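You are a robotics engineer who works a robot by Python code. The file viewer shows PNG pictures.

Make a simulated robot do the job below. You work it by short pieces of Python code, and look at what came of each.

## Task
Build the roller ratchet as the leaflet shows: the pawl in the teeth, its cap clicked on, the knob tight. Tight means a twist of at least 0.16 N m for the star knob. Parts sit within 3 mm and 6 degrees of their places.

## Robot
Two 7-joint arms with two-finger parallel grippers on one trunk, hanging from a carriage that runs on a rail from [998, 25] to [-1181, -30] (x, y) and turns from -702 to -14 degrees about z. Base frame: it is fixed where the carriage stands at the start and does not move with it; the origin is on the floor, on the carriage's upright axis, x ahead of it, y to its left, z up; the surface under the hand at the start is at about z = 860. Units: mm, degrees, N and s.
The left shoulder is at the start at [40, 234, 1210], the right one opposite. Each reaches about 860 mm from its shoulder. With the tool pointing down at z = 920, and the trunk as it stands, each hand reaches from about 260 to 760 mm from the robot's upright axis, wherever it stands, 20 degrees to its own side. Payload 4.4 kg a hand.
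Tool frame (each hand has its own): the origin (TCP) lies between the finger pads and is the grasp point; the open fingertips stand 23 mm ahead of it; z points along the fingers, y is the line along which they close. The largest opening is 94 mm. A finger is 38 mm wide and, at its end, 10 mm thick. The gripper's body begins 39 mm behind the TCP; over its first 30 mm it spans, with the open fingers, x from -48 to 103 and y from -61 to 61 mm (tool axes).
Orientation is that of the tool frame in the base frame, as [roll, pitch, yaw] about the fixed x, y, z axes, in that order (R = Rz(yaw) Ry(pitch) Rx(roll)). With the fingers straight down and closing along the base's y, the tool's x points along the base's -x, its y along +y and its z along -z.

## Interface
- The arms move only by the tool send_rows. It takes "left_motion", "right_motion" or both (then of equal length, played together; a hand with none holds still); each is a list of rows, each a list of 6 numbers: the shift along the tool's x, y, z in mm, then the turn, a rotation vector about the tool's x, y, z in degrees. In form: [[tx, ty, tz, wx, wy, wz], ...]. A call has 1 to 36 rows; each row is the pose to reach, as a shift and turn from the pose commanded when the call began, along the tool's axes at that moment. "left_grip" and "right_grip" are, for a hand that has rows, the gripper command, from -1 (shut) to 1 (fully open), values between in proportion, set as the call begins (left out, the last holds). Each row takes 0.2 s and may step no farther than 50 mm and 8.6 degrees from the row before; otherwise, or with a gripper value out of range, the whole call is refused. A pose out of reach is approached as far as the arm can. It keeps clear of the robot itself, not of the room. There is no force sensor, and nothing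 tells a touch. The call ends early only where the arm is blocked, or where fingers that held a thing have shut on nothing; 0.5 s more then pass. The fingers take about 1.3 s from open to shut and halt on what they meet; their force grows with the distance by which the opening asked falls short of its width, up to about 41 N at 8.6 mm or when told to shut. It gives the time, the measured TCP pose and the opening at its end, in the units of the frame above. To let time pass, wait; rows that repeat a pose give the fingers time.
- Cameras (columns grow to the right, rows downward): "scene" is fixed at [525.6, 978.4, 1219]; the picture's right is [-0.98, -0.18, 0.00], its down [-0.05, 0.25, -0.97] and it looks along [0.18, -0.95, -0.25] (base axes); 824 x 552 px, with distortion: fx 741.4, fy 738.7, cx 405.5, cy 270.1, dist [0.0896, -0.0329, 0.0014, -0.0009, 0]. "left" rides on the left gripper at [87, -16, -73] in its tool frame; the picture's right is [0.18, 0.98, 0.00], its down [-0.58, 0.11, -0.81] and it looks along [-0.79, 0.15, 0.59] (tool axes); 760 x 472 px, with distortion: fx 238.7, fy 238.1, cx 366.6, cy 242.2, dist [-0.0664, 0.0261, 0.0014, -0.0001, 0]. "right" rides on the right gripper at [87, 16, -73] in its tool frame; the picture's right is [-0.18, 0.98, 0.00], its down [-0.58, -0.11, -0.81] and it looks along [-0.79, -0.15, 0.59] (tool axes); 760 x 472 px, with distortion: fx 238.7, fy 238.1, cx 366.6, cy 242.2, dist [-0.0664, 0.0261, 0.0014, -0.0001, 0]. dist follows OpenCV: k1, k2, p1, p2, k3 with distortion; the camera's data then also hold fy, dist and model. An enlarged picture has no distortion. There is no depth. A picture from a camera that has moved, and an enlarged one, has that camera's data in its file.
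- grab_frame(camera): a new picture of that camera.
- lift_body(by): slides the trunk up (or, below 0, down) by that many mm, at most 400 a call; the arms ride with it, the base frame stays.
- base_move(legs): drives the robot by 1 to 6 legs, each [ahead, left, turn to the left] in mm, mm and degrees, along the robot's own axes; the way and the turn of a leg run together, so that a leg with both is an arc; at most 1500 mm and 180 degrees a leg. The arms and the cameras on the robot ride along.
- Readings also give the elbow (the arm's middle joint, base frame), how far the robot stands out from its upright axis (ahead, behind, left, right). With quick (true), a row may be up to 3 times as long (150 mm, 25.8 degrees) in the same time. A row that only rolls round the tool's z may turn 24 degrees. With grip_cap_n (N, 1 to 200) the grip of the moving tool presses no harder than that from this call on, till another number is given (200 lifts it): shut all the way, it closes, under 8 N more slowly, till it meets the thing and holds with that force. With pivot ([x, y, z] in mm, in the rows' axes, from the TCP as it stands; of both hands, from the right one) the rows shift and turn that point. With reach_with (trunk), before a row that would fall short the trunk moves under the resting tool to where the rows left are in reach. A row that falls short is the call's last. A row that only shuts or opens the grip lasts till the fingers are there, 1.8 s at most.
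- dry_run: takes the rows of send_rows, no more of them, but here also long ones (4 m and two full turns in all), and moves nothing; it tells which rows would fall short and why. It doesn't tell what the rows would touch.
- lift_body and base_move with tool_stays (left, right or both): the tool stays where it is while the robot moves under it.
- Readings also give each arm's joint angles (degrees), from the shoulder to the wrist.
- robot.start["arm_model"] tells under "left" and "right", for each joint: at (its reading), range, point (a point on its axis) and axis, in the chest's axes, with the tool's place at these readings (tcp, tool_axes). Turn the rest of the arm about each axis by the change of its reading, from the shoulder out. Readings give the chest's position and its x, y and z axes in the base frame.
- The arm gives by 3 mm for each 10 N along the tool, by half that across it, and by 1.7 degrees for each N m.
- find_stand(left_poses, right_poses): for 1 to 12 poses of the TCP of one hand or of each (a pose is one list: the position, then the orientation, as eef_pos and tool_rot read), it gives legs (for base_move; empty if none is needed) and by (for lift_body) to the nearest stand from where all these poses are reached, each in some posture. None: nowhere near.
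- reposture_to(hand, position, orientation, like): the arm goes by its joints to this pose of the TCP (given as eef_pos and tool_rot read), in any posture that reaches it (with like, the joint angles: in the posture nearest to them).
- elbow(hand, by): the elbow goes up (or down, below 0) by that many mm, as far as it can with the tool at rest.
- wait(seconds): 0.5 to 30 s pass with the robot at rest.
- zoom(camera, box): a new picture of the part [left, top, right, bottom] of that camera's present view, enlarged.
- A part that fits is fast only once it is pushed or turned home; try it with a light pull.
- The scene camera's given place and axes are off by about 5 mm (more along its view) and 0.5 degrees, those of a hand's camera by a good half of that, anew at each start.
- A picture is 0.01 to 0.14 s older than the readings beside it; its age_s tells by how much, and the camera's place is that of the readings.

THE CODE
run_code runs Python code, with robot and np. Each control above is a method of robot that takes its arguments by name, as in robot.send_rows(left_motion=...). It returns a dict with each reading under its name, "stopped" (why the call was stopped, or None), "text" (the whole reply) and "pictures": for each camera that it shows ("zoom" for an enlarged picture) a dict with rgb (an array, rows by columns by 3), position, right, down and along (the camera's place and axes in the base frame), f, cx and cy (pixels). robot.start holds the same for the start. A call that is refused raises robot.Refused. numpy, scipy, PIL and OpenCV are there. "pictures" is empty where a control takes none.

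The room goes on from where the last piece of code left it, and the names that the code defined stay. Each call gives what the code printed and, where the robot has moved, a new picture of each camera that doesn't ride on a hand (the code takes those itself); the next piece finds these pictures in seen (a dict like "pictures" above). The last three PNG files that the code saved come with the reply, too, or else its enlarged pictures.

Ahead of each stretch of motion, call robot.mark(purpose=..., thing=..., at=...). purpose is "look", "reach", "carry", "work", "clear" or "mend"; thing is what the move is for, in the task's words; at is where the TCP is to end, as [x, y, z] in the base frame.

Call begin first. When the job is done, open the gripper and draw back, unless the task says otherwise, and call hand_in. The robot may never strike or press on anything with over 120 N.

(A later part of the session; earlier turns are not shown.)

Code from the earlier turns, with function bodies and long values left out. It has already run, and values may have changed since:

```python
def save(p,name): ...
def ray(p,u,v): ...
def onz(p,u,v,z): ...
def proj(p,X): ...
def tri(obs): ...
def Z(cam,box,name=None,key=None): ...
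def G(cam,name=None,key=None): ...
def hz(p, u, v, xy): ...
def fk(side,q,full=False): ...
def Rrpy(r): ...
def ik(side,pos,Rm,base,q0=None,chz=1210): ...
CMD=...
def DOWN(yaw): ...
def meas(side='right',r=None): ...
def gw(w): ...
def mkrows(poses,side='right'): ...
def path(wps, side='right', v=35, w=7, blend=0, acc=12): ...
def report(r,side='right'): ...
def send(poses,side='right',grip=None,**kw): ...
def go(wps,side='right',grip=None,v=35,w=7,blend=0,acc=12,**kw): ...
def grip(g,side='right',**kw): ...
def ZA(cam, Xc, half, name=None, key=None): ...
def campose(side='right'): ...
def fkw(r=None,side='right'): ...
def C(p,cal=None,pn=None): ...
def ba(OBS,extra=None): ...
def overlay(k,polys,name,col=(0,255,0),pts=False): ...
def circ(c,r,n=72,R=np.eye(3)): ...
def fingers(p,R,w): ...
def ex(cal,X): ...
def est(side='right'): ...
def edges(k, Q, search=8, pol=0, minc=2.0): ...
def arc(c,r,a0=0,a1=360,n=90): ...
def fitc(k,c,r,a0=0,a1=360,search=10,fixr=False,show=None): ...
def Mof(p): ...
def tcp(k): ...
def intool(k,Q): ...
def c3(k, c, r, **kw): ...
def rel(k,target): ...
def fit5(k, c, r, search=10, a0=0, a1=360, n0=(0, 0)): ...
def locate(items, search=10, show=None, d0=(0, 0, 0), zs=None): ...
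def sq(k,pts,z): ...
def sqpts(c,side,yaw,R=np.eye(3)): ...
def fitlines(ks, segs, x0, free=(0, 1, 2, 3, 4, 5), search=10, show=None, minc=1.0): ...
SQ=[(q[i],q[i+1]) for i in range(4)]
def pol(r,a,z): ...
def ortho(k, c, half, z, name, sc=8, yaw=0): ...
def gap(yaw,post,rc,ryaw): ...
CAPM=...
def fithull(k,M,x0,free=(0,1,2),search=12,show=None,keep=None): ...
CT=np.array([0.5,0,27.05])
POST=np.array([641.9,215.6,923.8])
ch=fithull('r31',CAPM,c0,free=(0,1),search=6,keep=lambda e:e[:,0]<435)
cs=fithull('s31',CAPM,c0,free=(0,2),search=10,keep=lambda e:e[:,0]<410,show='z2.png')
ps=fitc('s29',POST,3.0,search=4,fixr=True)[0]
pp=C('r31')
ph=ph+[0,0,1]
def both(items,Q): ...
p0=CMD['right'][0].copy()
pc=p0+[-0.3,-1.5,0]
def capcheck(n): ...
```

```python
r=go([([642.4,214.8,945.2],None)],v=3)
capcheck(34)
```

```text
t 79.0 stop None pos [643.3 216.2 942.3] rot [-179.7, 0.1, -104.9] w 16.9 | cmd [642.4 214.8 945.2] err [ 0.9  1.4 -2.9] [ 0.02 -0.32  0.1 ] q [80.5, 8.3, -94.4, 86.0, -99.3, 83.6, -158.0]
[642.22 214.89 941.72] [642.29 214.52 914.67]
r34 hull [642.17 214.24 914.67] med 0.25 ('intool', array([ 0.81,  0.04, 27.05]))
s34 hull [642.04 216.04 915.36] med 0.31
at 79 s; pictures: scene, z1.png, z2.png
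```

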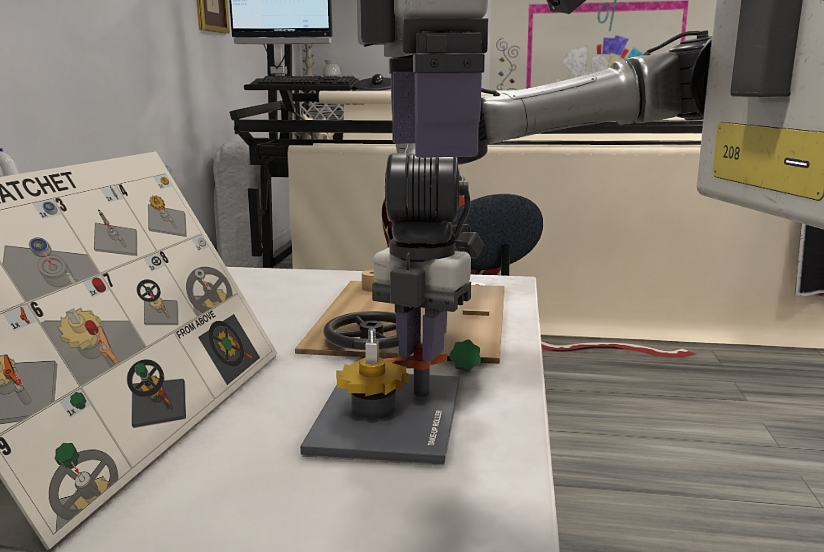

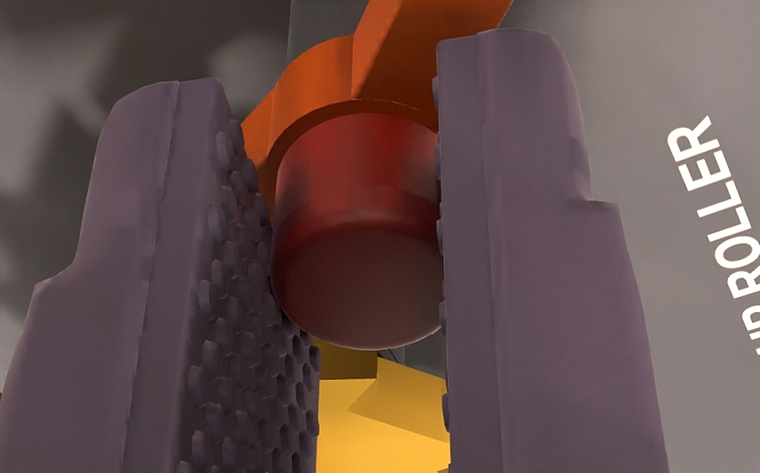

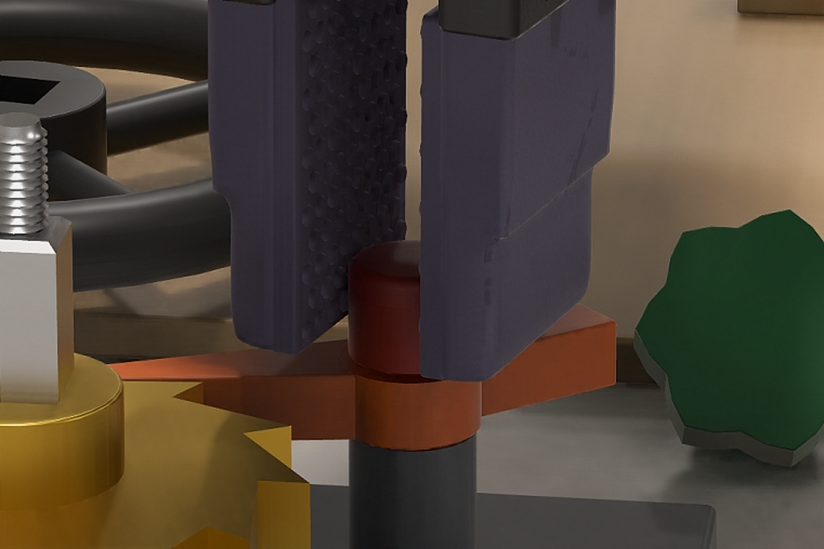

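```python
x1=fitlines('r4w',SQ,[736.4,43.6,892,0,0,-7.6],free=(0,1,2,5),search=6)
c,a=sq('r26w',[(375,281),(440,296),(451,325),(389,311)],891.5)
x2=fitlines('r26w',SQ,[*c,0,0,-7.6],free=(0,1,2,5),search=6)
x3=fitlines('s29',SQ,[*x1[:3],0,0,-7.6],free=(0,2,5),search=8)
W=x3[:3].copy()
fitc('s29',W,14.5,a0=200,a1=340,search=8);fitc('r4w',x1[:3],14.5,search=10)
s_=C('s19');print('rim',hz(s_,35,310,W[:2]),hz(s_,777,295,W[:2]))
def spoke(az,r0,z0,r1,z1,rad):
    out=[]
    a=pol(r0,az,z0);b=pol(r1,az,z1);d=(b-a)/np.linalg.norm(b-a);e1=pol(1,az+90,0);e2=np.cross(d,e1)
    for q in(a,(a+b)/2,b): out.append(np.array([q+rad*(np.cos(t)*e1+np.sin(t)*e2) for t in np.linspace(0,2*np.pi,25)]))
    return out
def wheel(c,yaw,z0=-8.5,z1=-5,rad=4,zr=-4.5,Rr=55,rt=7):
    o=[circ(c,15),circ(c-[0,0,23],15)]
    for k in range(4): o+=[c+q for q in spoke(yaw+45+90*k,15,z0,48,z1,rad)]
    for az in range(0,360,20): o.append(np.array([c+pol(Rr+rt*np.cos(t),az,zr+rt*np.sin(t)) for t in np.linspace(0,2*np.pi,25)]))
    return o
overlay('r4w',wheel(x1[:3],x1[5]),'z1.png');overlay('r26w',wheel(x2[:3],x2[5]),'z2.png');overlay('s22',wheel(W,x1[5]),'z3.png')
```

```text
fitlines [737.66  42.04 890.28   0.     0.    -8.65] med px 0.00 n 32 ('intool', array([  27.05, -138.64,   79.32]))
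sq [736.06  43.8  891.5 ] [12.7  12.3  12.69 12.18] [-7.64 -8.16 -8.18 -8.11] -8.026279041350202
fitlines [738.15  42.45 890.31   0.     0.    -8.72] med px 0.00 n 32 ('intool', array([ -33.77, -198.34,   66.57]))
fitlines [737.71  42.04 890.18   0.     0.    -8.72] med px 0.01 n 32 
s29 c [737.71  42.05 890.18] r 15.56 n 90 med 0.01 px [186.91  40.97]
r4w c [737.52  42.23 890.28] r 15.81 n 90 med 0.06 px [359.72 271.11]
rim (np.float64(883.32), 65.3) (np.float64(883.07), -65.43)
at 79 s; pictures: z1.png, z2.png, z3.png
```

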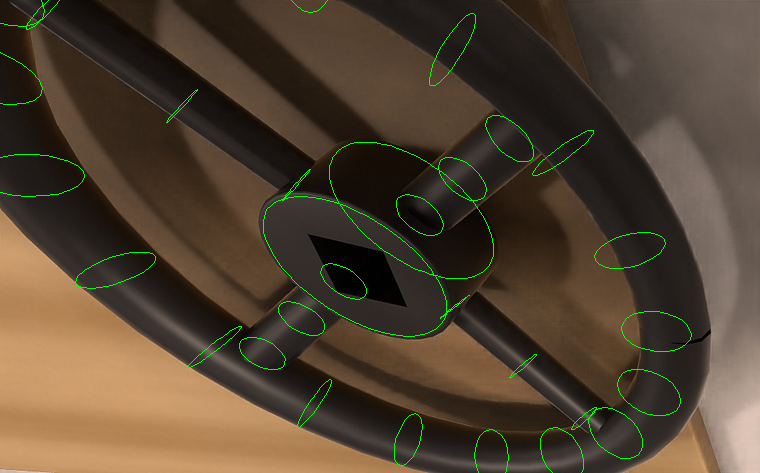

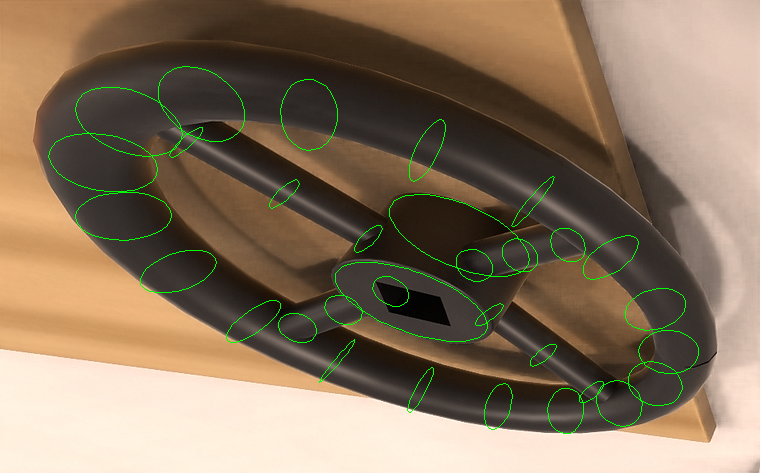

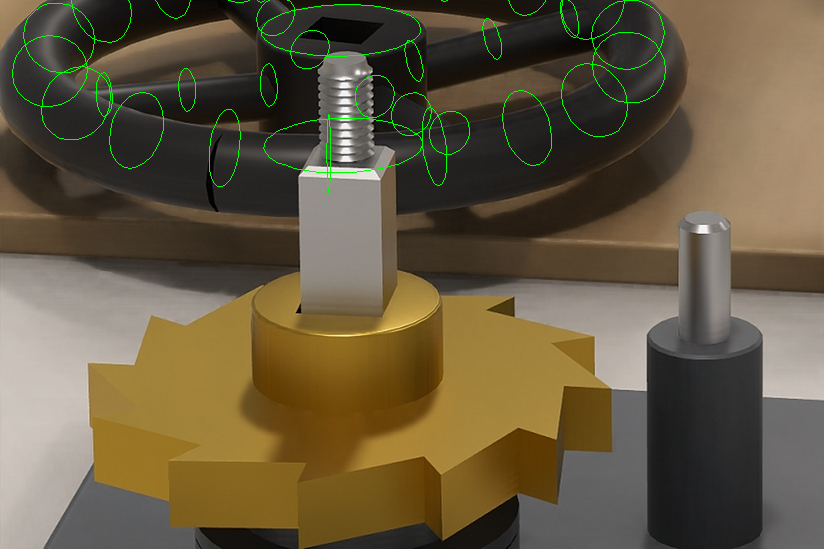

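```python
W=np.array([737.7,42.1,890.2]); WY=-8.7
p0=CMD['right'][0].copy(); R0=CMD['right'][1]
robot.mark(purpose='clear',thing='cap',at=[642,215,975])
r=send([(p0+[0,0,-1.5],R0),(p0+[0,0,-1.6],R0)],grip=gw(31),grip_cap_n=200)
t=W+pol(55.4,WY-90,0);t[2]=928
robot.mark(purpose='reach',thing='hand wheel',at=[float(t[0]),float(t[1]),897])
r=go([(p0+[0,0,20],None),(p0+[0,0,30],None),(t+[-3,10,28],DOWN(180+WY)),(t,None)],v=36,w=8,blend=8)
G('right','z3.png')
ZA('right',W+[0,-25,0],75,'z1.png','r35');print(tcp('r35')[0])
x=fitlines('r35',SQ,[*W,0,0,WY],free=(0,1,5),search=14);x=fitlines('r35',SQ,x,free=(0,1,2,5),search=4,show={'r35':'z1.png'})
ZA('scene',POST+[25,0,-5],48,'z2.png','s35')
```

```text
t 79.9 stop None pos [641.  215.4 943.6] rot [179.8, 0.1, -104.9] w 31.2 | cmd [642.4 214.8 943.6] err [-1.4  0.6  0. ] [0.15 0.17 0.1 ] q [80.5, 8.2, -94.2, 85.9, -98.9, 83.7, -158.2]
t 83.4 stop None pos [729.9 -12.2 927.1] rot [179.8, 0.1, 171.7] w 31.2 | cmd [729.32 -12.66 928.  ] err [ 0.58  0.46 -0.9 ] [ 0.18 -0.13  0.4 ] q [77.1, 41.3, -91.9, 101.7, -101.7, 81.6, -91.8]
[727.77 -12.56 927.04]
fitlines [736.65  43.98 890.2    0.     0.    -8.51] med px 0.25 n 32 ('intool', array([-0.68, 57.06, 37.11]))
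fitlines [735.81  43.72 891.21   0.     0.    -8.52] med px 0.00 n 32 ('intool', array([ 0.12, 56.68, 36.1 ]))
at 83 s; pictures: scene, z3.png, z1.png, z2.png
```

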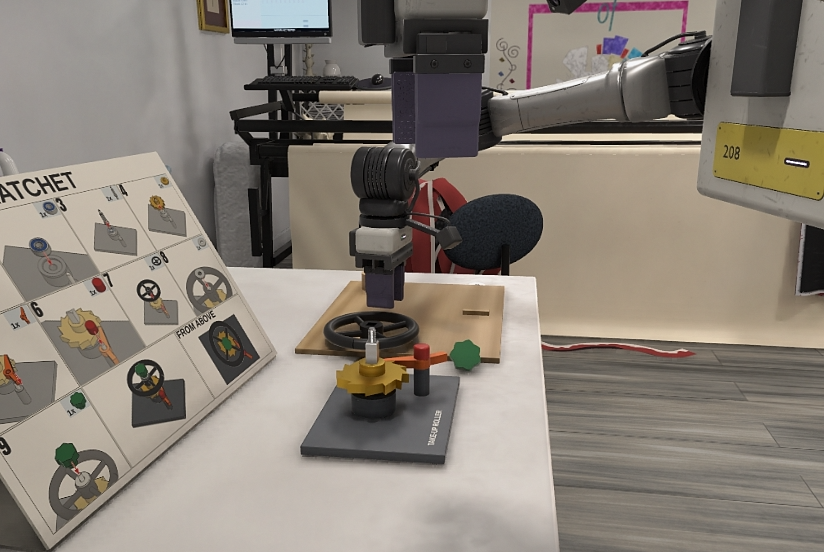

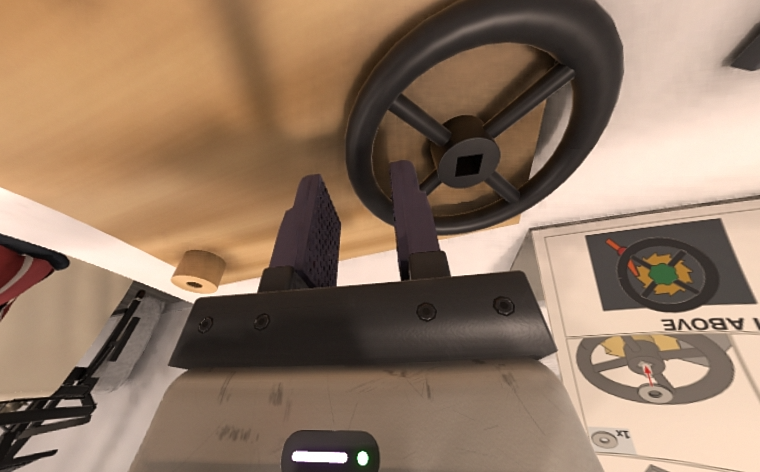

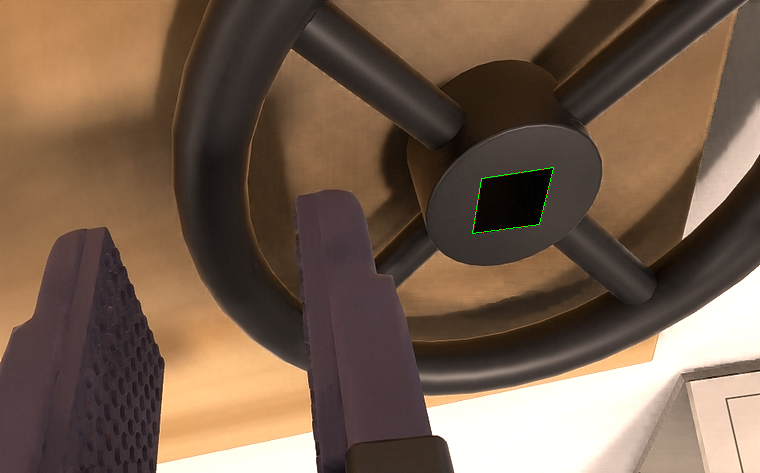

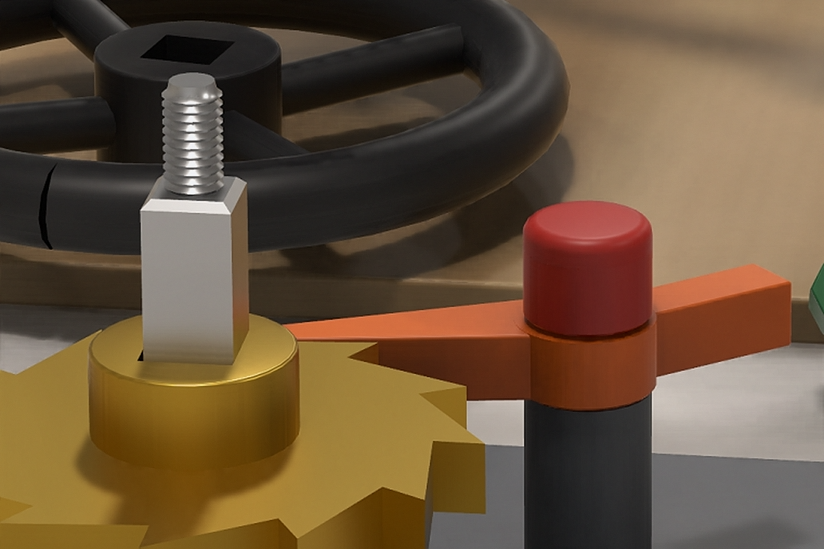

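```python
p,R=tcp('r35')
t=rel('r35',x[:3]-R@np.array([0,55.4,5.8]));print(t)
r=go([(t,None)],v=13)
r=grip(-1,grip_cap_n=35)
ZA('right',W,45,'z1.png','r36');p,R=tcp('r36');print(p)
HUB=[(pol(15.55,a,0),pol(15.55,a+10,0)) for a in range(0,360,10)]
x=fitlines('r36',SQ,[*(p+R@[0,55.4,5.8]),0,0,WY],free=(0,1,5),search=25);x=fitlines('r36',SQ,x,free=(0,1,2,5),search=5,show={'r36':'z1.png'})
WT=intool('r36',x[:3])
```

```text
[729.44 -11.24 897.71]
t 84.5 stop None pos [729.9 -11.5 896.3] rot [179.8, 0.1, 171.7] w 31.2 | cmd [729.44 -11.24 897.71] err [ 0.46 -0.26 -1.41] [ 0.18 -0.13  0.4 ] q [74.5, 40.4, -93.0, 99.5, -104.1, 79.1, -92.4]
t 85.5 stop None pos [729.8 -11.5 896.3] rot [179.8, 0.1, 171.6] w 17.6 | cmd [729.44 -11.24 897.71] err [ 0.36 -0.26 -1.41] [ 0.18 -0.13  0.3 ] q [74.5, 40.4, -93.0, 99.6, -104.1, 79.1, -92.3]
[729.21 -11.95 896.44]
fitlines [737.48  44.23 890.79   0.     0.    -8.87] med px 0.23 n 32 ('intool', array([ 0.  , 56.77,  5.8 ]))
fitlines [736.99  44.08 891.2    0.     0.    -8.86] med px 0.00 n 32 ('intool', array([ 0.47, 56.55,  5.39]))
at 86 s; pictures: scene, z1.png
```

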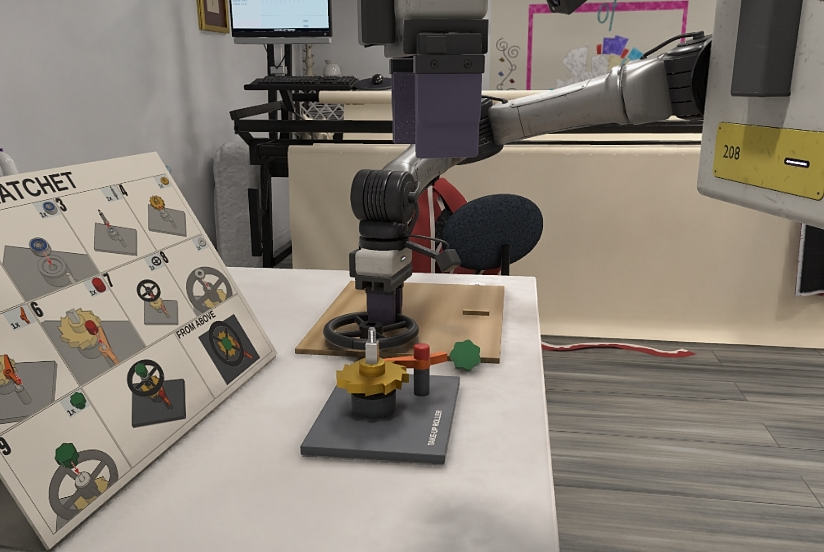

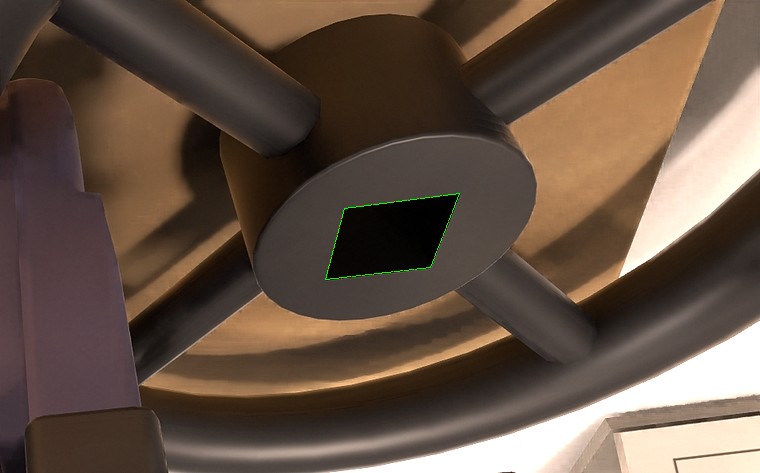

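```python
p0=CMD['right'][0].copy(); Rn=DOWN(182.0)
ST_=np.array([687.4,262.3,963.3])
t=ST_+[0.2,-0.5,29.5]-Rn@WT
robot.mark(purpose='carry',thing='hand wheel',at=[float(t[0]),float(t[1]),953.7])
r=go([(p0+[0,0,50],None),([710,95,1010],Rn),(t+[0,0,12],None),(t,None)],v=30,blend=9,acc=8)
p,R=tcp(G('right'));c=p+R@WT
ZA('right',c-[0,0,35],65,'z1.png','r37');ZA('scene',[687,263,965],72,'z2.png','s37');print(tcp('r37')[0])
x=fitlines('r37',SQ,[*c,0,0,1.8],free=(0,1,5),search=14);x=fitlines('r37',SQ,x,free=(0,1,2,5),search=4,show={'r37':'z1.png'})
ZA('left',[687,263,960],90,'z3.png','l37')
```

```text
t 88.6 stop None pos [691.  206.3 999.2] rot [179.8, -0.1, -177.9] w 17.6 | cmd [690.04 205.3  998.19] err [0.96 1.   1.01] [0.2  0.11 0.1 ] q [83.5, 10.1, -88.4, 81.1, -96.3, 89.2, -92.7]
[689.21 205.09 998.5 ]
fitlines [686.83 261.61 993.23   0.     0.     1.41] med px 0.05 n 32 ('intool', array([ 0.39, 56.56,  5.39]))
fitlines [687.06 261.73 993.01   0.     0.     1.44] med px 0.05 n 32 ('intool', array([ 0.17, 56.67,  5.61]))
at 89 s; pictures: scene, z2.png, z1.png, z3.png
```

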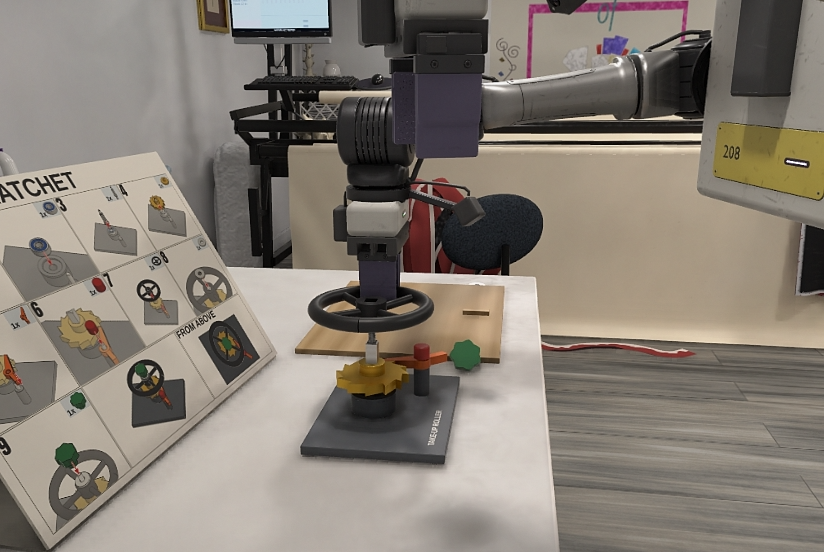

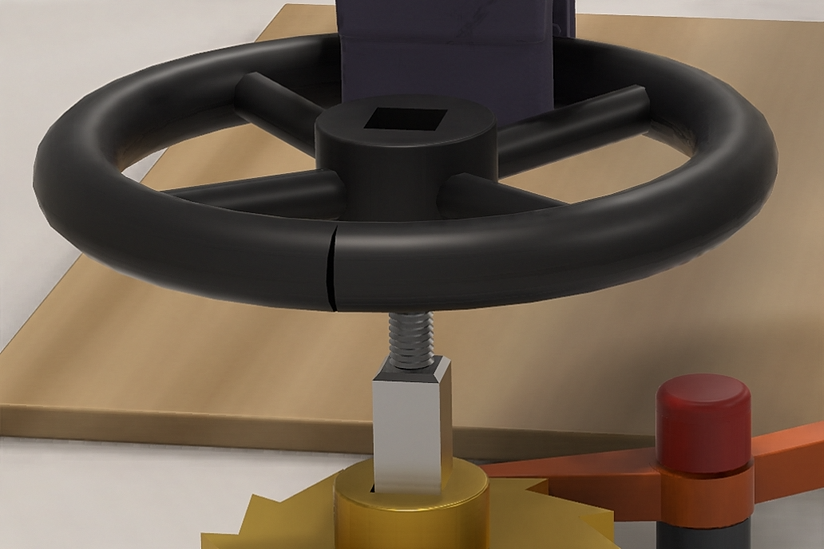

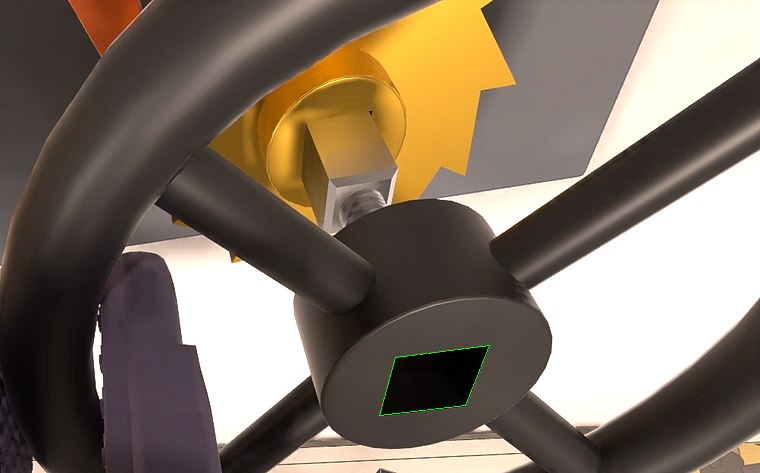

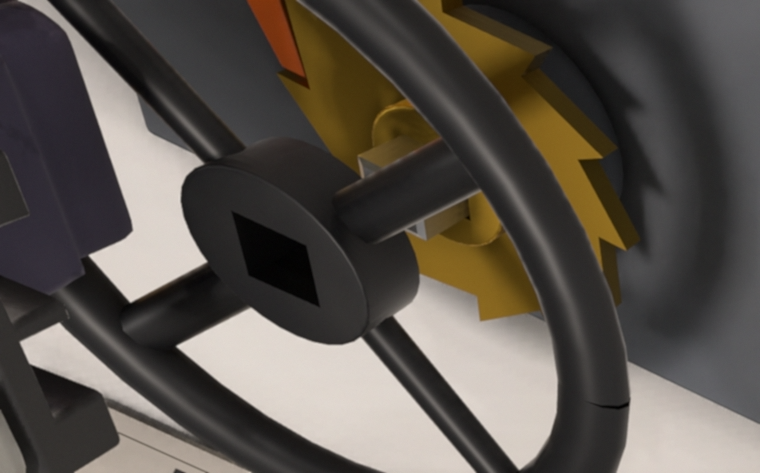

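```python
xw=x.copy()
xws=fitlines('s37',SQ,xw,free=(0,2,5),search=8)
pp=C('r37');Q=np.array([onz(pp,u_,v_,946.3) for u_,v_ in[(329,179),(396,167)]]);dq=Q[1]-Q[0];print(np.linalg.norm(dq),np.degrees(np.arctan2(dq[1],dq[0])));sh=Q.mean(0)+pol(6,1.5,0)
SHH=[([-6,-6,0],[-6,6,0]),([-6,-6,0],[6,-6,0]),([-6,6,0],[0,6,0]),([-6,-6,0],[-6,-6,-19]),([-6,6,0],[-6,6,-19]),([6,-6,0],[6,-6,-19])]
SHS=[([-6,6,0],[6,6,0]),([-6,-6,0],[-6,6,0]),([6,6,0],[6,6,-19]),([-6,6,0],[-6,6,-19]),([-6,-6,0],[-6,-6,-19])]
a=fitlines('r37',SHH,[*sh,0,0,1.5],free=(0,1,5),search=3)
b=fitlines('s37',SHS,[687.3,262.5,946.3,0,0,1.5],free=(0,2,5),search=3)
print(both([('r37',a[:3]-xw[:3]),('s37',b[:3]-xws[:3])],np.array([687,262,970])),a[:3]-xw[:3],b[:3]-xws[:3])
```

```text
fitlines [687.99 261.73 993.48   0.     0.     1.76] med px 0.01 n 32 
11.67217897501376 92.5948936722005
fitlines [686.45 262.02 946.3    0.     0.     1.76] med px 0.26 n 48 ('intool', array([ 0.72, 56.88, 52.32]))
fitlines [687.54 262.5  947.     0.     0.     1.68] med px 0.01 n 40 
(array([ -0.45,   0.32, -46.72]), array([0.03])) [ -0.61   0.29 -46.71] [ -0.46   0.77 -46.48]
at 89 s; pictures: none, as the robot has not moved
```

```python
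p0=CMD['right'][0].copy(); pc=p0+[-0.5,0.3,0]
r=go([(pc+[0,0,-7],None,6),(pc+[0,0,-19],None,6),(pc+[0,0,-30],None,3)])
ZA('scene',[687,263,950],72,'z2.png','s38')
x=fitlines('s38',SQ,xws+[-0.5,0.3,-30,0,0,0],free=(0,2,5),search=9)
if x[2]<965.5 and meas()[0][2]<972.5:
    r=go([(pc+[0,0,-45.5],None)],v=4)
    ZA('scene',[687,263,950],72,'z2.png','s39')
    x=fitlines('s39',SQ,xws+[-0.5,0.3,-45,0,0,0],free=(0,2,5),search=9)
ZA('right',[687,263,940],65,'z1.png','r39')
```

```text
t 90.3 stop None pos [689.4 206.9 967.5] rot [179.9, 0.0, -178.0] w 17.6 | cmd [689.54 205.6  968.19] err [-0.14  1.3  -0.69] [0.1 0.  0. ] q [81.2, 9.7, -90.0, 80.0, -98.2, 87.0, -93.0]
fitlines [687.36 262.03 962.28   0.     0.     1.87] med px 0.05 n 32 
t 91.4 stop None pos [690.5 205.1 954.2] rot [179.8, 0.0, -177.9] w 17.6 | cmd [689.54 205.6  952.69] err [ 0.96 -0.5   1.51] [0.2  0.01 0.1 ] q [80.1, 9.6, -90.7, 79.6, -99.2, 85.7, -93.2]
fitlines [688.02 262.03 948.56   0.     0.    -9.75] med px 0.76 n 29
at 91 s; pictures: scene, z2.png, z1.png
```

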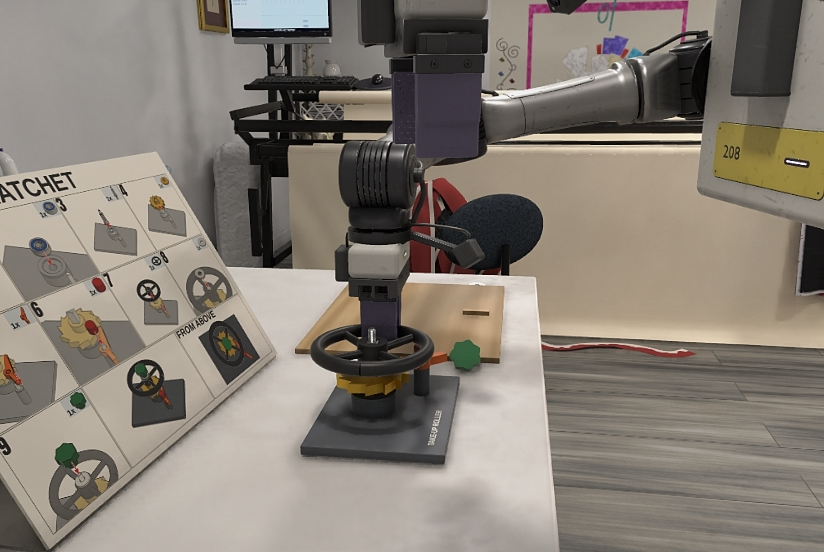

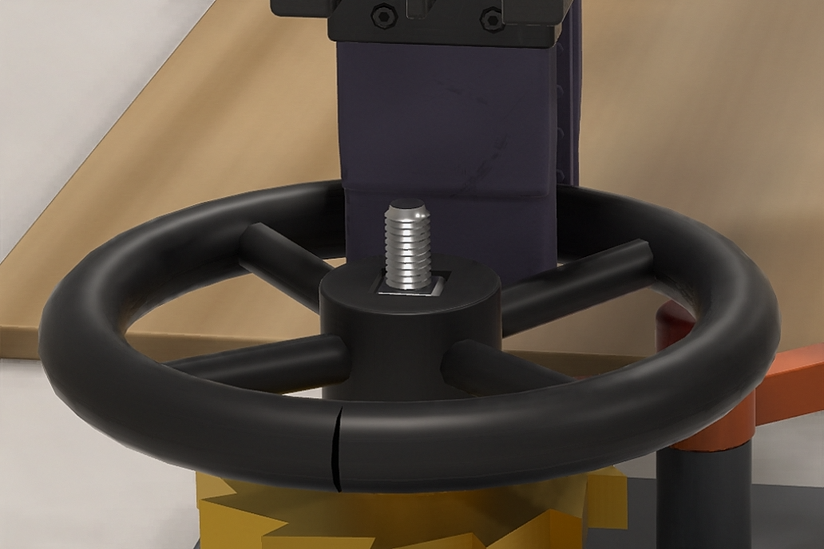

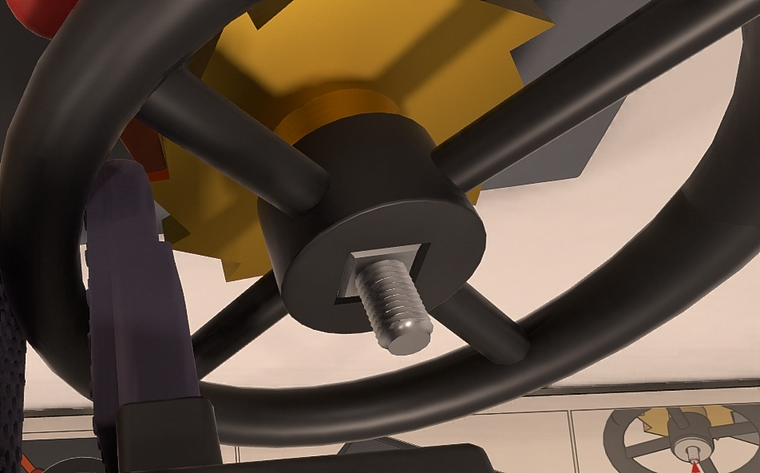

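```python
for z in(862.5,863.1):
    c=onz(C('r_w'),341,251,z); a=fitc('r_w',c,14,a0=-80,a1=80,search=10);b=fitc('r_w',c,5,search=6)
    c=onz(C('r1c'),309,363.5,z); a=fitc('r1c',c,14,a0=170,a1=350,search=10)
E=np.array([onz(C('r_w'),u_,v_,868.1) for u_,v_ in[(359,2),(534,470)]]);print(E,np.degrees(np.arctan2(*(E[1]-E[0])[[1,0]])))
c=b[0]; n=pol(1,91.55,0); print((E-c)@n)
print(hz(C('r_w'),320,141,c[:2]+[-14,-1]),hz(C('r_w'),320,151,c[:2]+[-14,-1]))
base=[180.3,4.7,18.5]
for yaw in(91.5,120,150,271.5):
    for nm,Q in(('wash',[618,-280,883]),('asm',[687,255,972])):
        q,e,el=ik('right',Q,DOWN(yaw),base,q0=[80,60,-90,110,-100,80,-60]); print(yaw,nm,q.round(0),round(e,1),el.round(0))
```

```text
r_w c [ 618.74 -271.43  862.5 ] r 14.03 n 90 med 0.04 px [341.01 252.13]
r_w c [ 618.68 -271.43  862.5 ] r 5.19 n 89 med 0.00 px [340.86 251.77]
r1c c [ 618.97 -272.59  862.5 ] r 14.07 n 90 med 0.00 px [308.35 363.42]
r_w c [ 618.48 -271.23  863.1 ] r 14.01 n 90 med 0.04 px [341.   252.13]
r_w c [ 618.43 -271.23  863.1 ] r 5.18 n 89 med 0.00 px [340.86 251.78]
r1c c [ 618.54 -271.68  863.1 ] r 14.03 n 90 med 0.00 px [308.41 363.43]
[[ 585.65 -254.72  868.1 ]
 [ 653.1  -252.83  868.1 ]] 1.6041039170273284
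[17.39 17.45]
(np.float64(856.48), 2.38) (np.float64(859.13), 2.78)
91.5 wash [ 108.   81. -142.  127. -110.   61.  -24.] 0.0 [ 484. -528. 1210.]
91.5 asm [  91.    0. -106.   70.  -83.   76.   -5.] 0.0 [ 639.  -59. 1210.]
120 wash [ 108.   81. -142.  127. -110.   61.  -52.] 0.0 [ 484. -528. 1210.]
120 asm [  91.    0. -106.   70.  -83.   76.  -33.] 0.0 [ 639.  -59. 1210.]
150 wash [ 108.   81. -142.  127. -110.   61.  -82.] 0.0 [ 484. -528. 1210.]
150 asm [  91.    0. -106.   70.  -83.   76.  -63.] 0.0 [ 639.  -59. 1210.]
271.5 wash [ 108.   81. -142.  127. -110.   61. -204.] 0.0 [ 484. -528. 1210.]
271.5 asm [  91.    0. -106.   70.  -83.   76. -185.] 0.0 [ 639.  -59. 1210.]
at 91 s; pictures: none, as the robot has not moved
```

```python
p0=CMD['right'][0].copy(); R0=CMD['right'][1]
robot.mark(purpose='clear',thing='hand wheel',at=[689.5,205.6,995])
r=send([(p0+[0,0,0.8],R0),(p0+[0,0,1.2],R0)],grip=gw(32),grip_cap_n=200)
WS=np.array([618.4,-271.6,863.1])
robot.mark(purpose='reach',thing='washer',at=[618.5,-276.8,882.6])
ps=path([(p0+[0,0,35],None),(p0+[0,0,48],None),([622,-255,950],DOWN(91.4)),([618.5,-276.8,912],None)],v=40,w=8.2,blend=8)
print(robot.dry_run(right_motion=mkrows(ps))['text'])
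r=send(ps,grip=gw(42))
ZA('right',WS,42,'z1.png','r40');print(tcp('r40')[0])
ZA('scene',[687,263,940],72,'z2.png','s40');ZA('left',[680,250,935],90,'z3.png','l40')
```

```text
t 92.1 stop None pos [690.5 205.3 954.1] rot [-179.8, 0.1, -178.0] w 32.4 | cmd [689.54 205.6  953.89] err [ 0.96 -0.3   0.21] [-0.2  -0.11 -0.  ] q [80.2, 9.4, -90.8, 79.4, -99.2, 86.0, -93.2]
every row is in reach
t 96.0 stop None pos [ 620.2 -279.   910.5] rot [179.8, -0.1, 91.7] w 42.3 | cmd [ 618.5 -276.8  912. ] err [ 1.7 -2.2 -1.5] [ 0.11 -0.2   0.3 ] q [65.1, 86.2, -90.4, 128.6, -107.8, 71.4, -27.8]
[ 621.04 -280.02  910.96]
at 96 s; pictures: scene, z1.png, z2.png, z3.png
```

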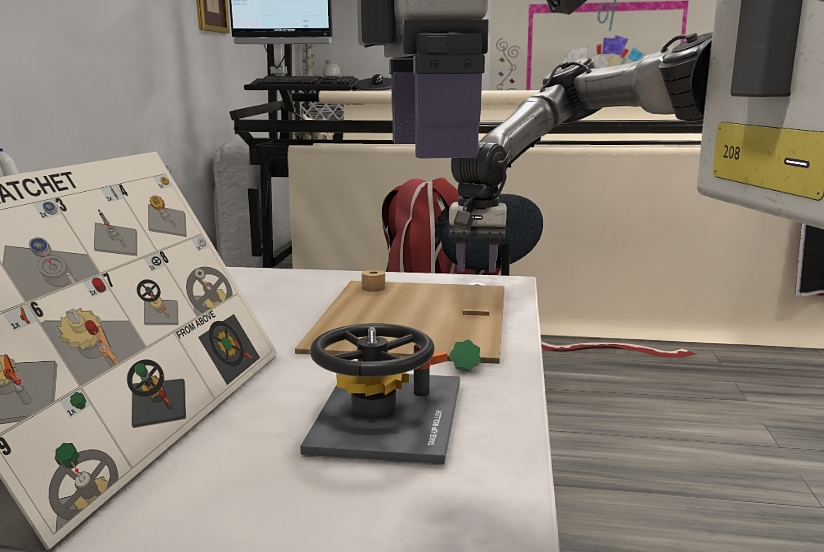

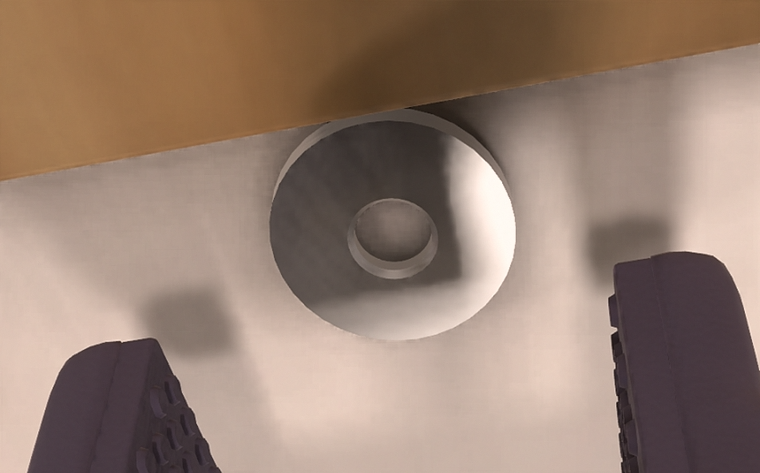

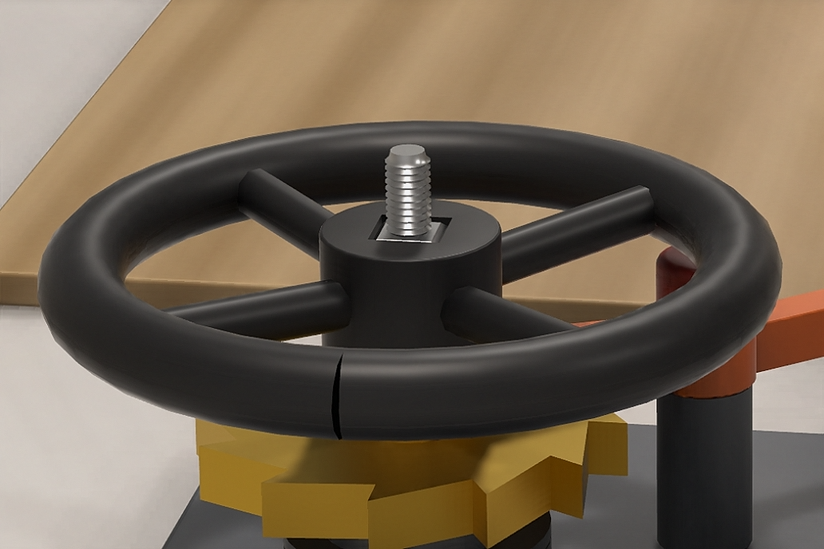

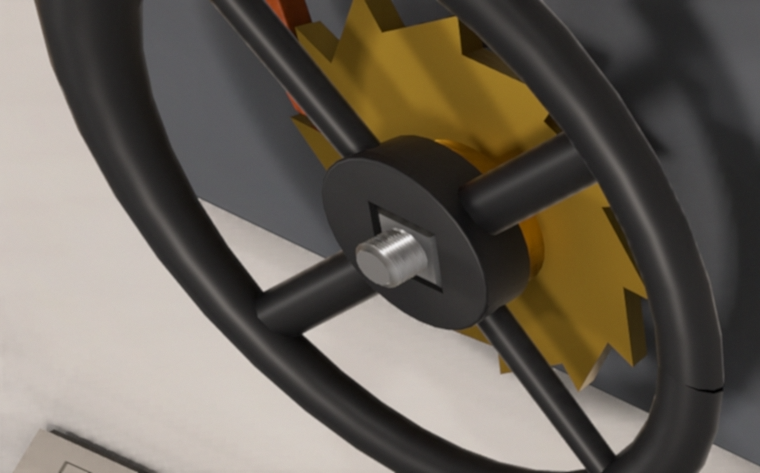

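```python
c=onz(C('r40'),393,238,863.1); x=fit5('r40',c,14,8)
p,R=tcp('r40')
t=rel('r40',x[:3]-R@np.array([5.5,0,18.9]));print(t)
r=go([(t+[0,0,6],None,10),(t,None,3)])
ZA('right',WS,42,'z1.png','r41');p,R=tcp('r41');print(p)
x=fit5('r41',p+R@np.array([5.5,0,19.5]),14,20)
```

```text
r40 fit5 [ 619.66 -271.16  863.32    0.03    0.  ] med 0.009 intool [ 8.84 -1.31 47.65]
[ 617.21 -273.46  883.25]
t 97.4 stop None pos [ 618.7 -274.6  883. ] rot [179.8, -0.1, 91.7] w 42.3 | cmd [ 617.21 -273.46  883.25] err [ 1.49 -1.14 -0.25] [ 0.11 -0.2   0.3 ] q [62.1, 83.8, -92.0, 127.0, -111.4, 68.4, -25.8]
[ 619.92 -274.32  883.55]
r41 fit5 [ 620.9  -269.75  864.53   -4.13    0.9 ] med 0.077 intool [ 4.52  1.08 19.02]
at 97 s; pictures: scene, z1.png
```

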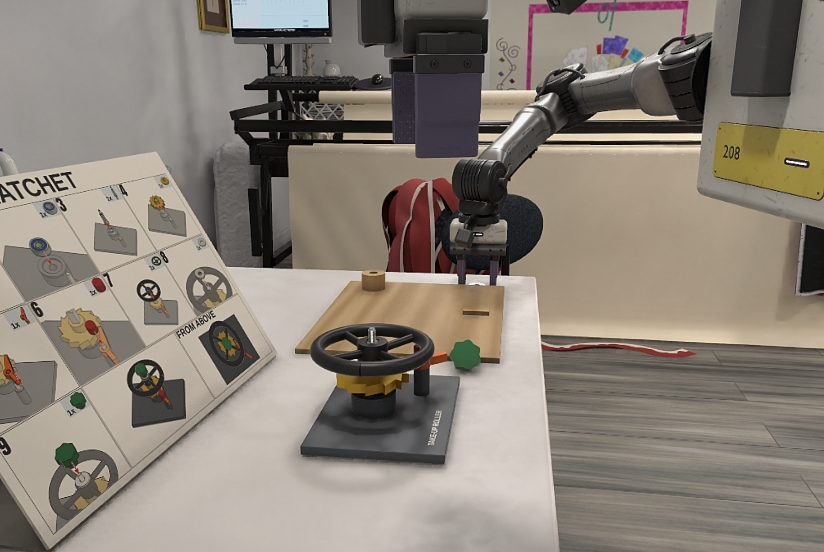

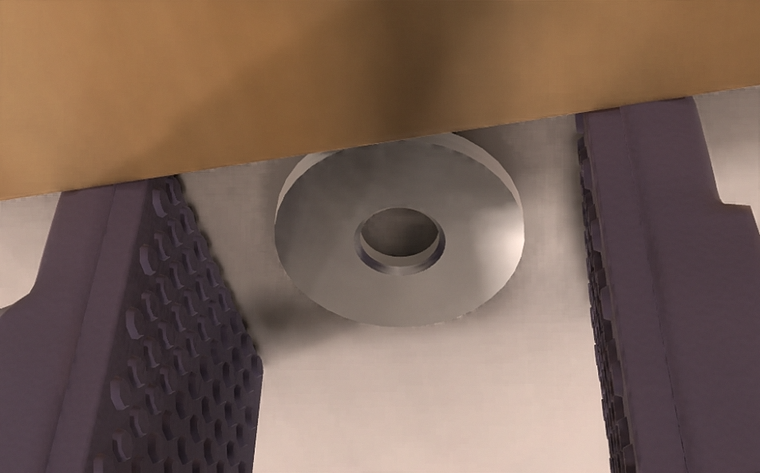

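```python
def wfit(k,c0,search=6,a0=150,a1=390,free=(0,1,2),show=None):
    segs=[(pol(14.04,a,0),pol(14.04,a+10,0)) for a in range(a0,a1,10)]+[(pol(5.23,a,0),pol(5.23,a+15,0)) for a in range(0,360,15)]
    return fitlines(k,segs,[*c0[:3],0,0,0],free=free,search=search,show=show)
wfit('r40',[619.66,-271.16,863.32])
x=wfit('r41',onz(C('r41'),400,244,863.5),show={'r41':'z1.png'})
```

```text
fitlines [ 619.65 -271.2   863.25    0.      0.      0.  ] med px 0.13 n 384 ('intool', array([ 8.81, -1.33, 47.71]))
fitlines [ 620.57 -271.55  863.76    0.      0.      0.  ] med px 0.25 n 382 ('intool', array([ 2.73,  0.69, 19.8 ]))
at 97 s; pictures: z1.png
```

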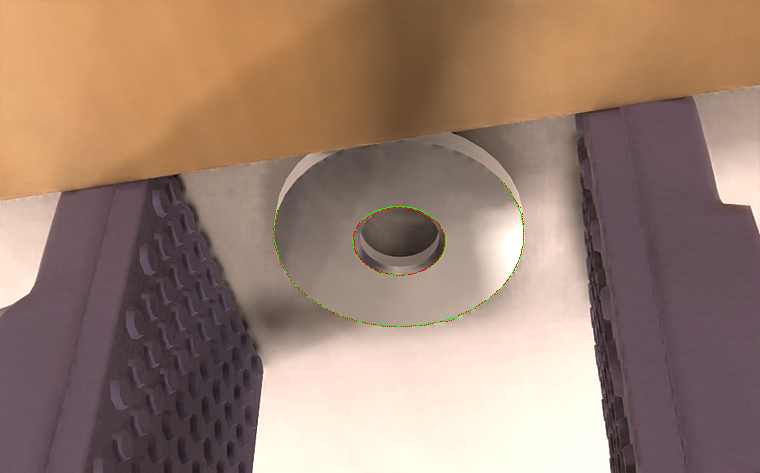

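```python
p0=CMD['right'][0].copy();R0=CMD['right'][1]
r=send([(p0+[0.5,-1.5,-0.8],R0)]*1,grip=-1,grip_cap_n=10)
if r['right_gripper_width']>28.5: r=grip(-1)
ZA('right',WS,42,'z1.png','r42');p,R=tcp('r42');print(p)
x=wfit('r42',p+R@np.array([4,0,19.5]),search=14,free=(0,1));x=wfit('r42',x,free=(0,1,2,3,4),show={'r42':'z1.png'})
```

```text
t 98.6 stop None pos [ 619.4 -274.8  883.2] rot [180.0, 0.1, 91.6] w 27.9 | cmd [ 617.71 -274.96  882.45] err [1.69 0.16 0.75] [-0.1 -0.   0.2] q [62.1, 83.7, -91.9, 126.8, -111.2, 68.5, -25.9]
[ 619.72 -274.41  882.81]
fitlines [ 619.66 -270.56  863.31    0.      0.      0.  ] med px 0.26 n 381 ('intool', array([ 3.86,  0.01, 19.5 ]))
fitlines [ 619.62 -270.75  863.15    0.14   -0.26    0.  ] med px 0.25 n 380 ('intool', array([ 3.67, -0.04, 19.67]))
at 99 s; pictures: scene, z1.png
```

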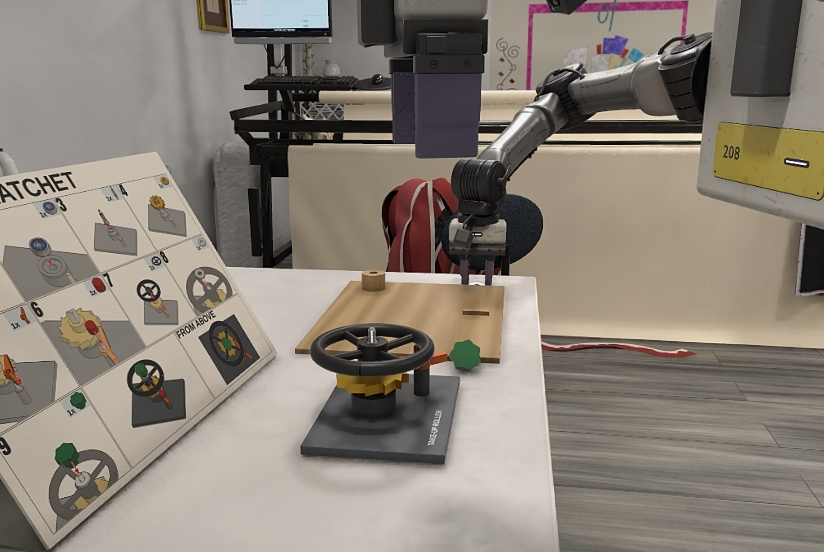

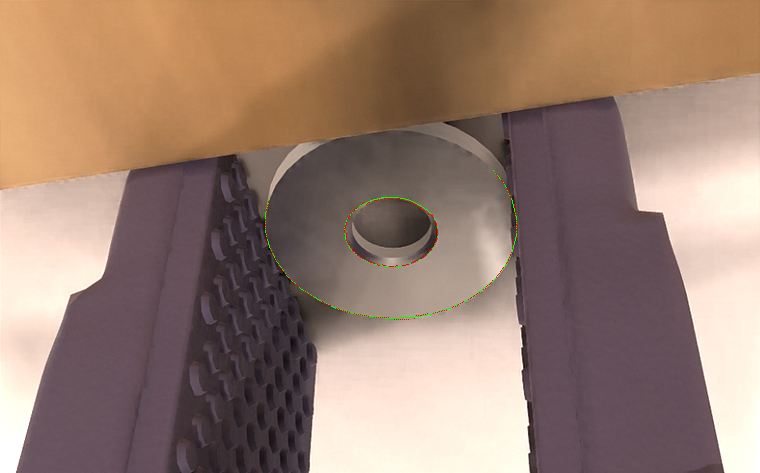

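```python
p0=CMD['right'][0].copy()
robot.mark(purpose='carry',thing='washer',at=[687.5,258.8,971.5])
r=go([(p0+[0,-1.5,24],None)],v=8,acc=5)
p,R=tcp(G('right'));c=p+R@np.array([3.67,0,19.67])
ZA('right',c,32,'z1.png','r43')
x=wfit('r43',c,search=10,free=(0,1,2,3,4),a0=0,a1=360,show={'r43':'z1.png'})
ZA('scene',c,40,'z2.png','s43')
```

```text
t 100.1 stop None pos [ 619.  -276.8  906.3] rot [179.9, 0.1, 91.6] w 27.1 | cmd [ 617.71 -276.46  906.45] err [ 1.29 -0.34 -0.15] [-0.1 -0.1  0.2] q [63.7, 85.5, -89.9, 128.7, -108.7, 71.2, -26.8]
fitlines [ 618.66 -273.45  886.05   -0.12   -0.06    0.  ] med px 0.24 n 477 ('intool', array([ 3.76,  0.05, 19.56]))
at 100 s; pictures: scene, z1.png, z2.png
```

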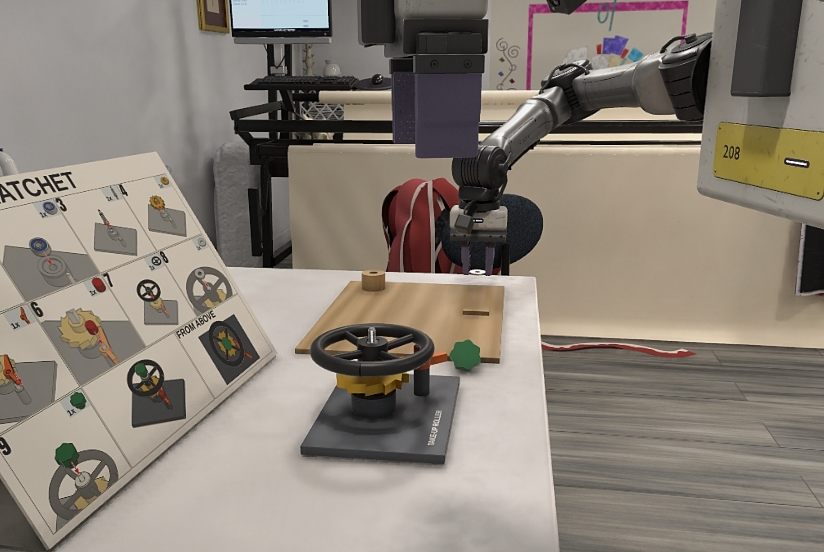

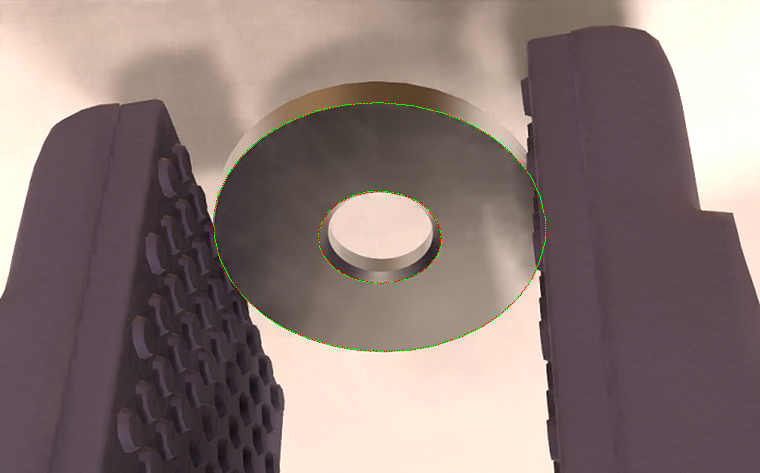

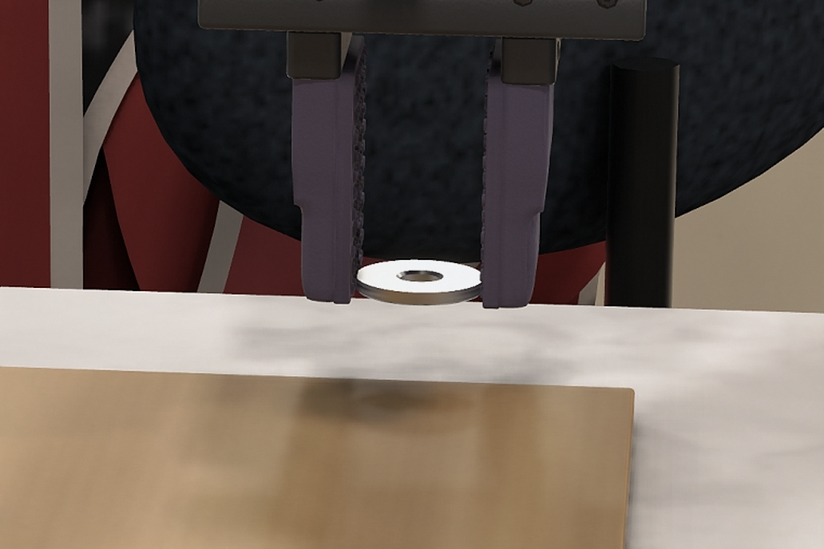

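```python
WST=np.array([3.72,0,19.6]);p0=CMD['right'][0].copy();R0=CMD['right'][1]
t=np.array([687.6,262.3,963.5+4.5+3])-R0@WST+[0.3,-0.3,0]
r=go([([675,160,996],None),(t+[0,0,8],None),(t,None)],v=30,blend=6,acc=7)
p,R=tcp(G('right'));c=p+R@WST
ZA('right',c-[0,0,10],36,'z1.png','r44')
xh=wfit('r44',c,search=10,free=(0,1,2,3,4),a0=0,a1=360)
ZA('scene',c-[0,0,8],35,'z2.png','s44');ZA('left',c-[0,0,10],50,'z3.png','l44')
```

```text
t 105.1 stop None pos [687.9 259.3 991.6] rot [179.9, 0.1, 91.6] w 27.1 | cmd [687.99 258.28 990.6 ] err [-0.09  1.02  1.  ] [-0.1 -0.1  0.2] q [81.5, 1.0, -86.2, 69.3, -99.3, 90.4, -5.1]
fitlines [687.45 261.43 971.35  -0.44  -0.03   0.  ] med px 0.26 n 479 ('intool', array([ 3.55, -0.04, 19.85]))
at 105 s; pictures: scene, z1.png, z2.png, z3.png
```

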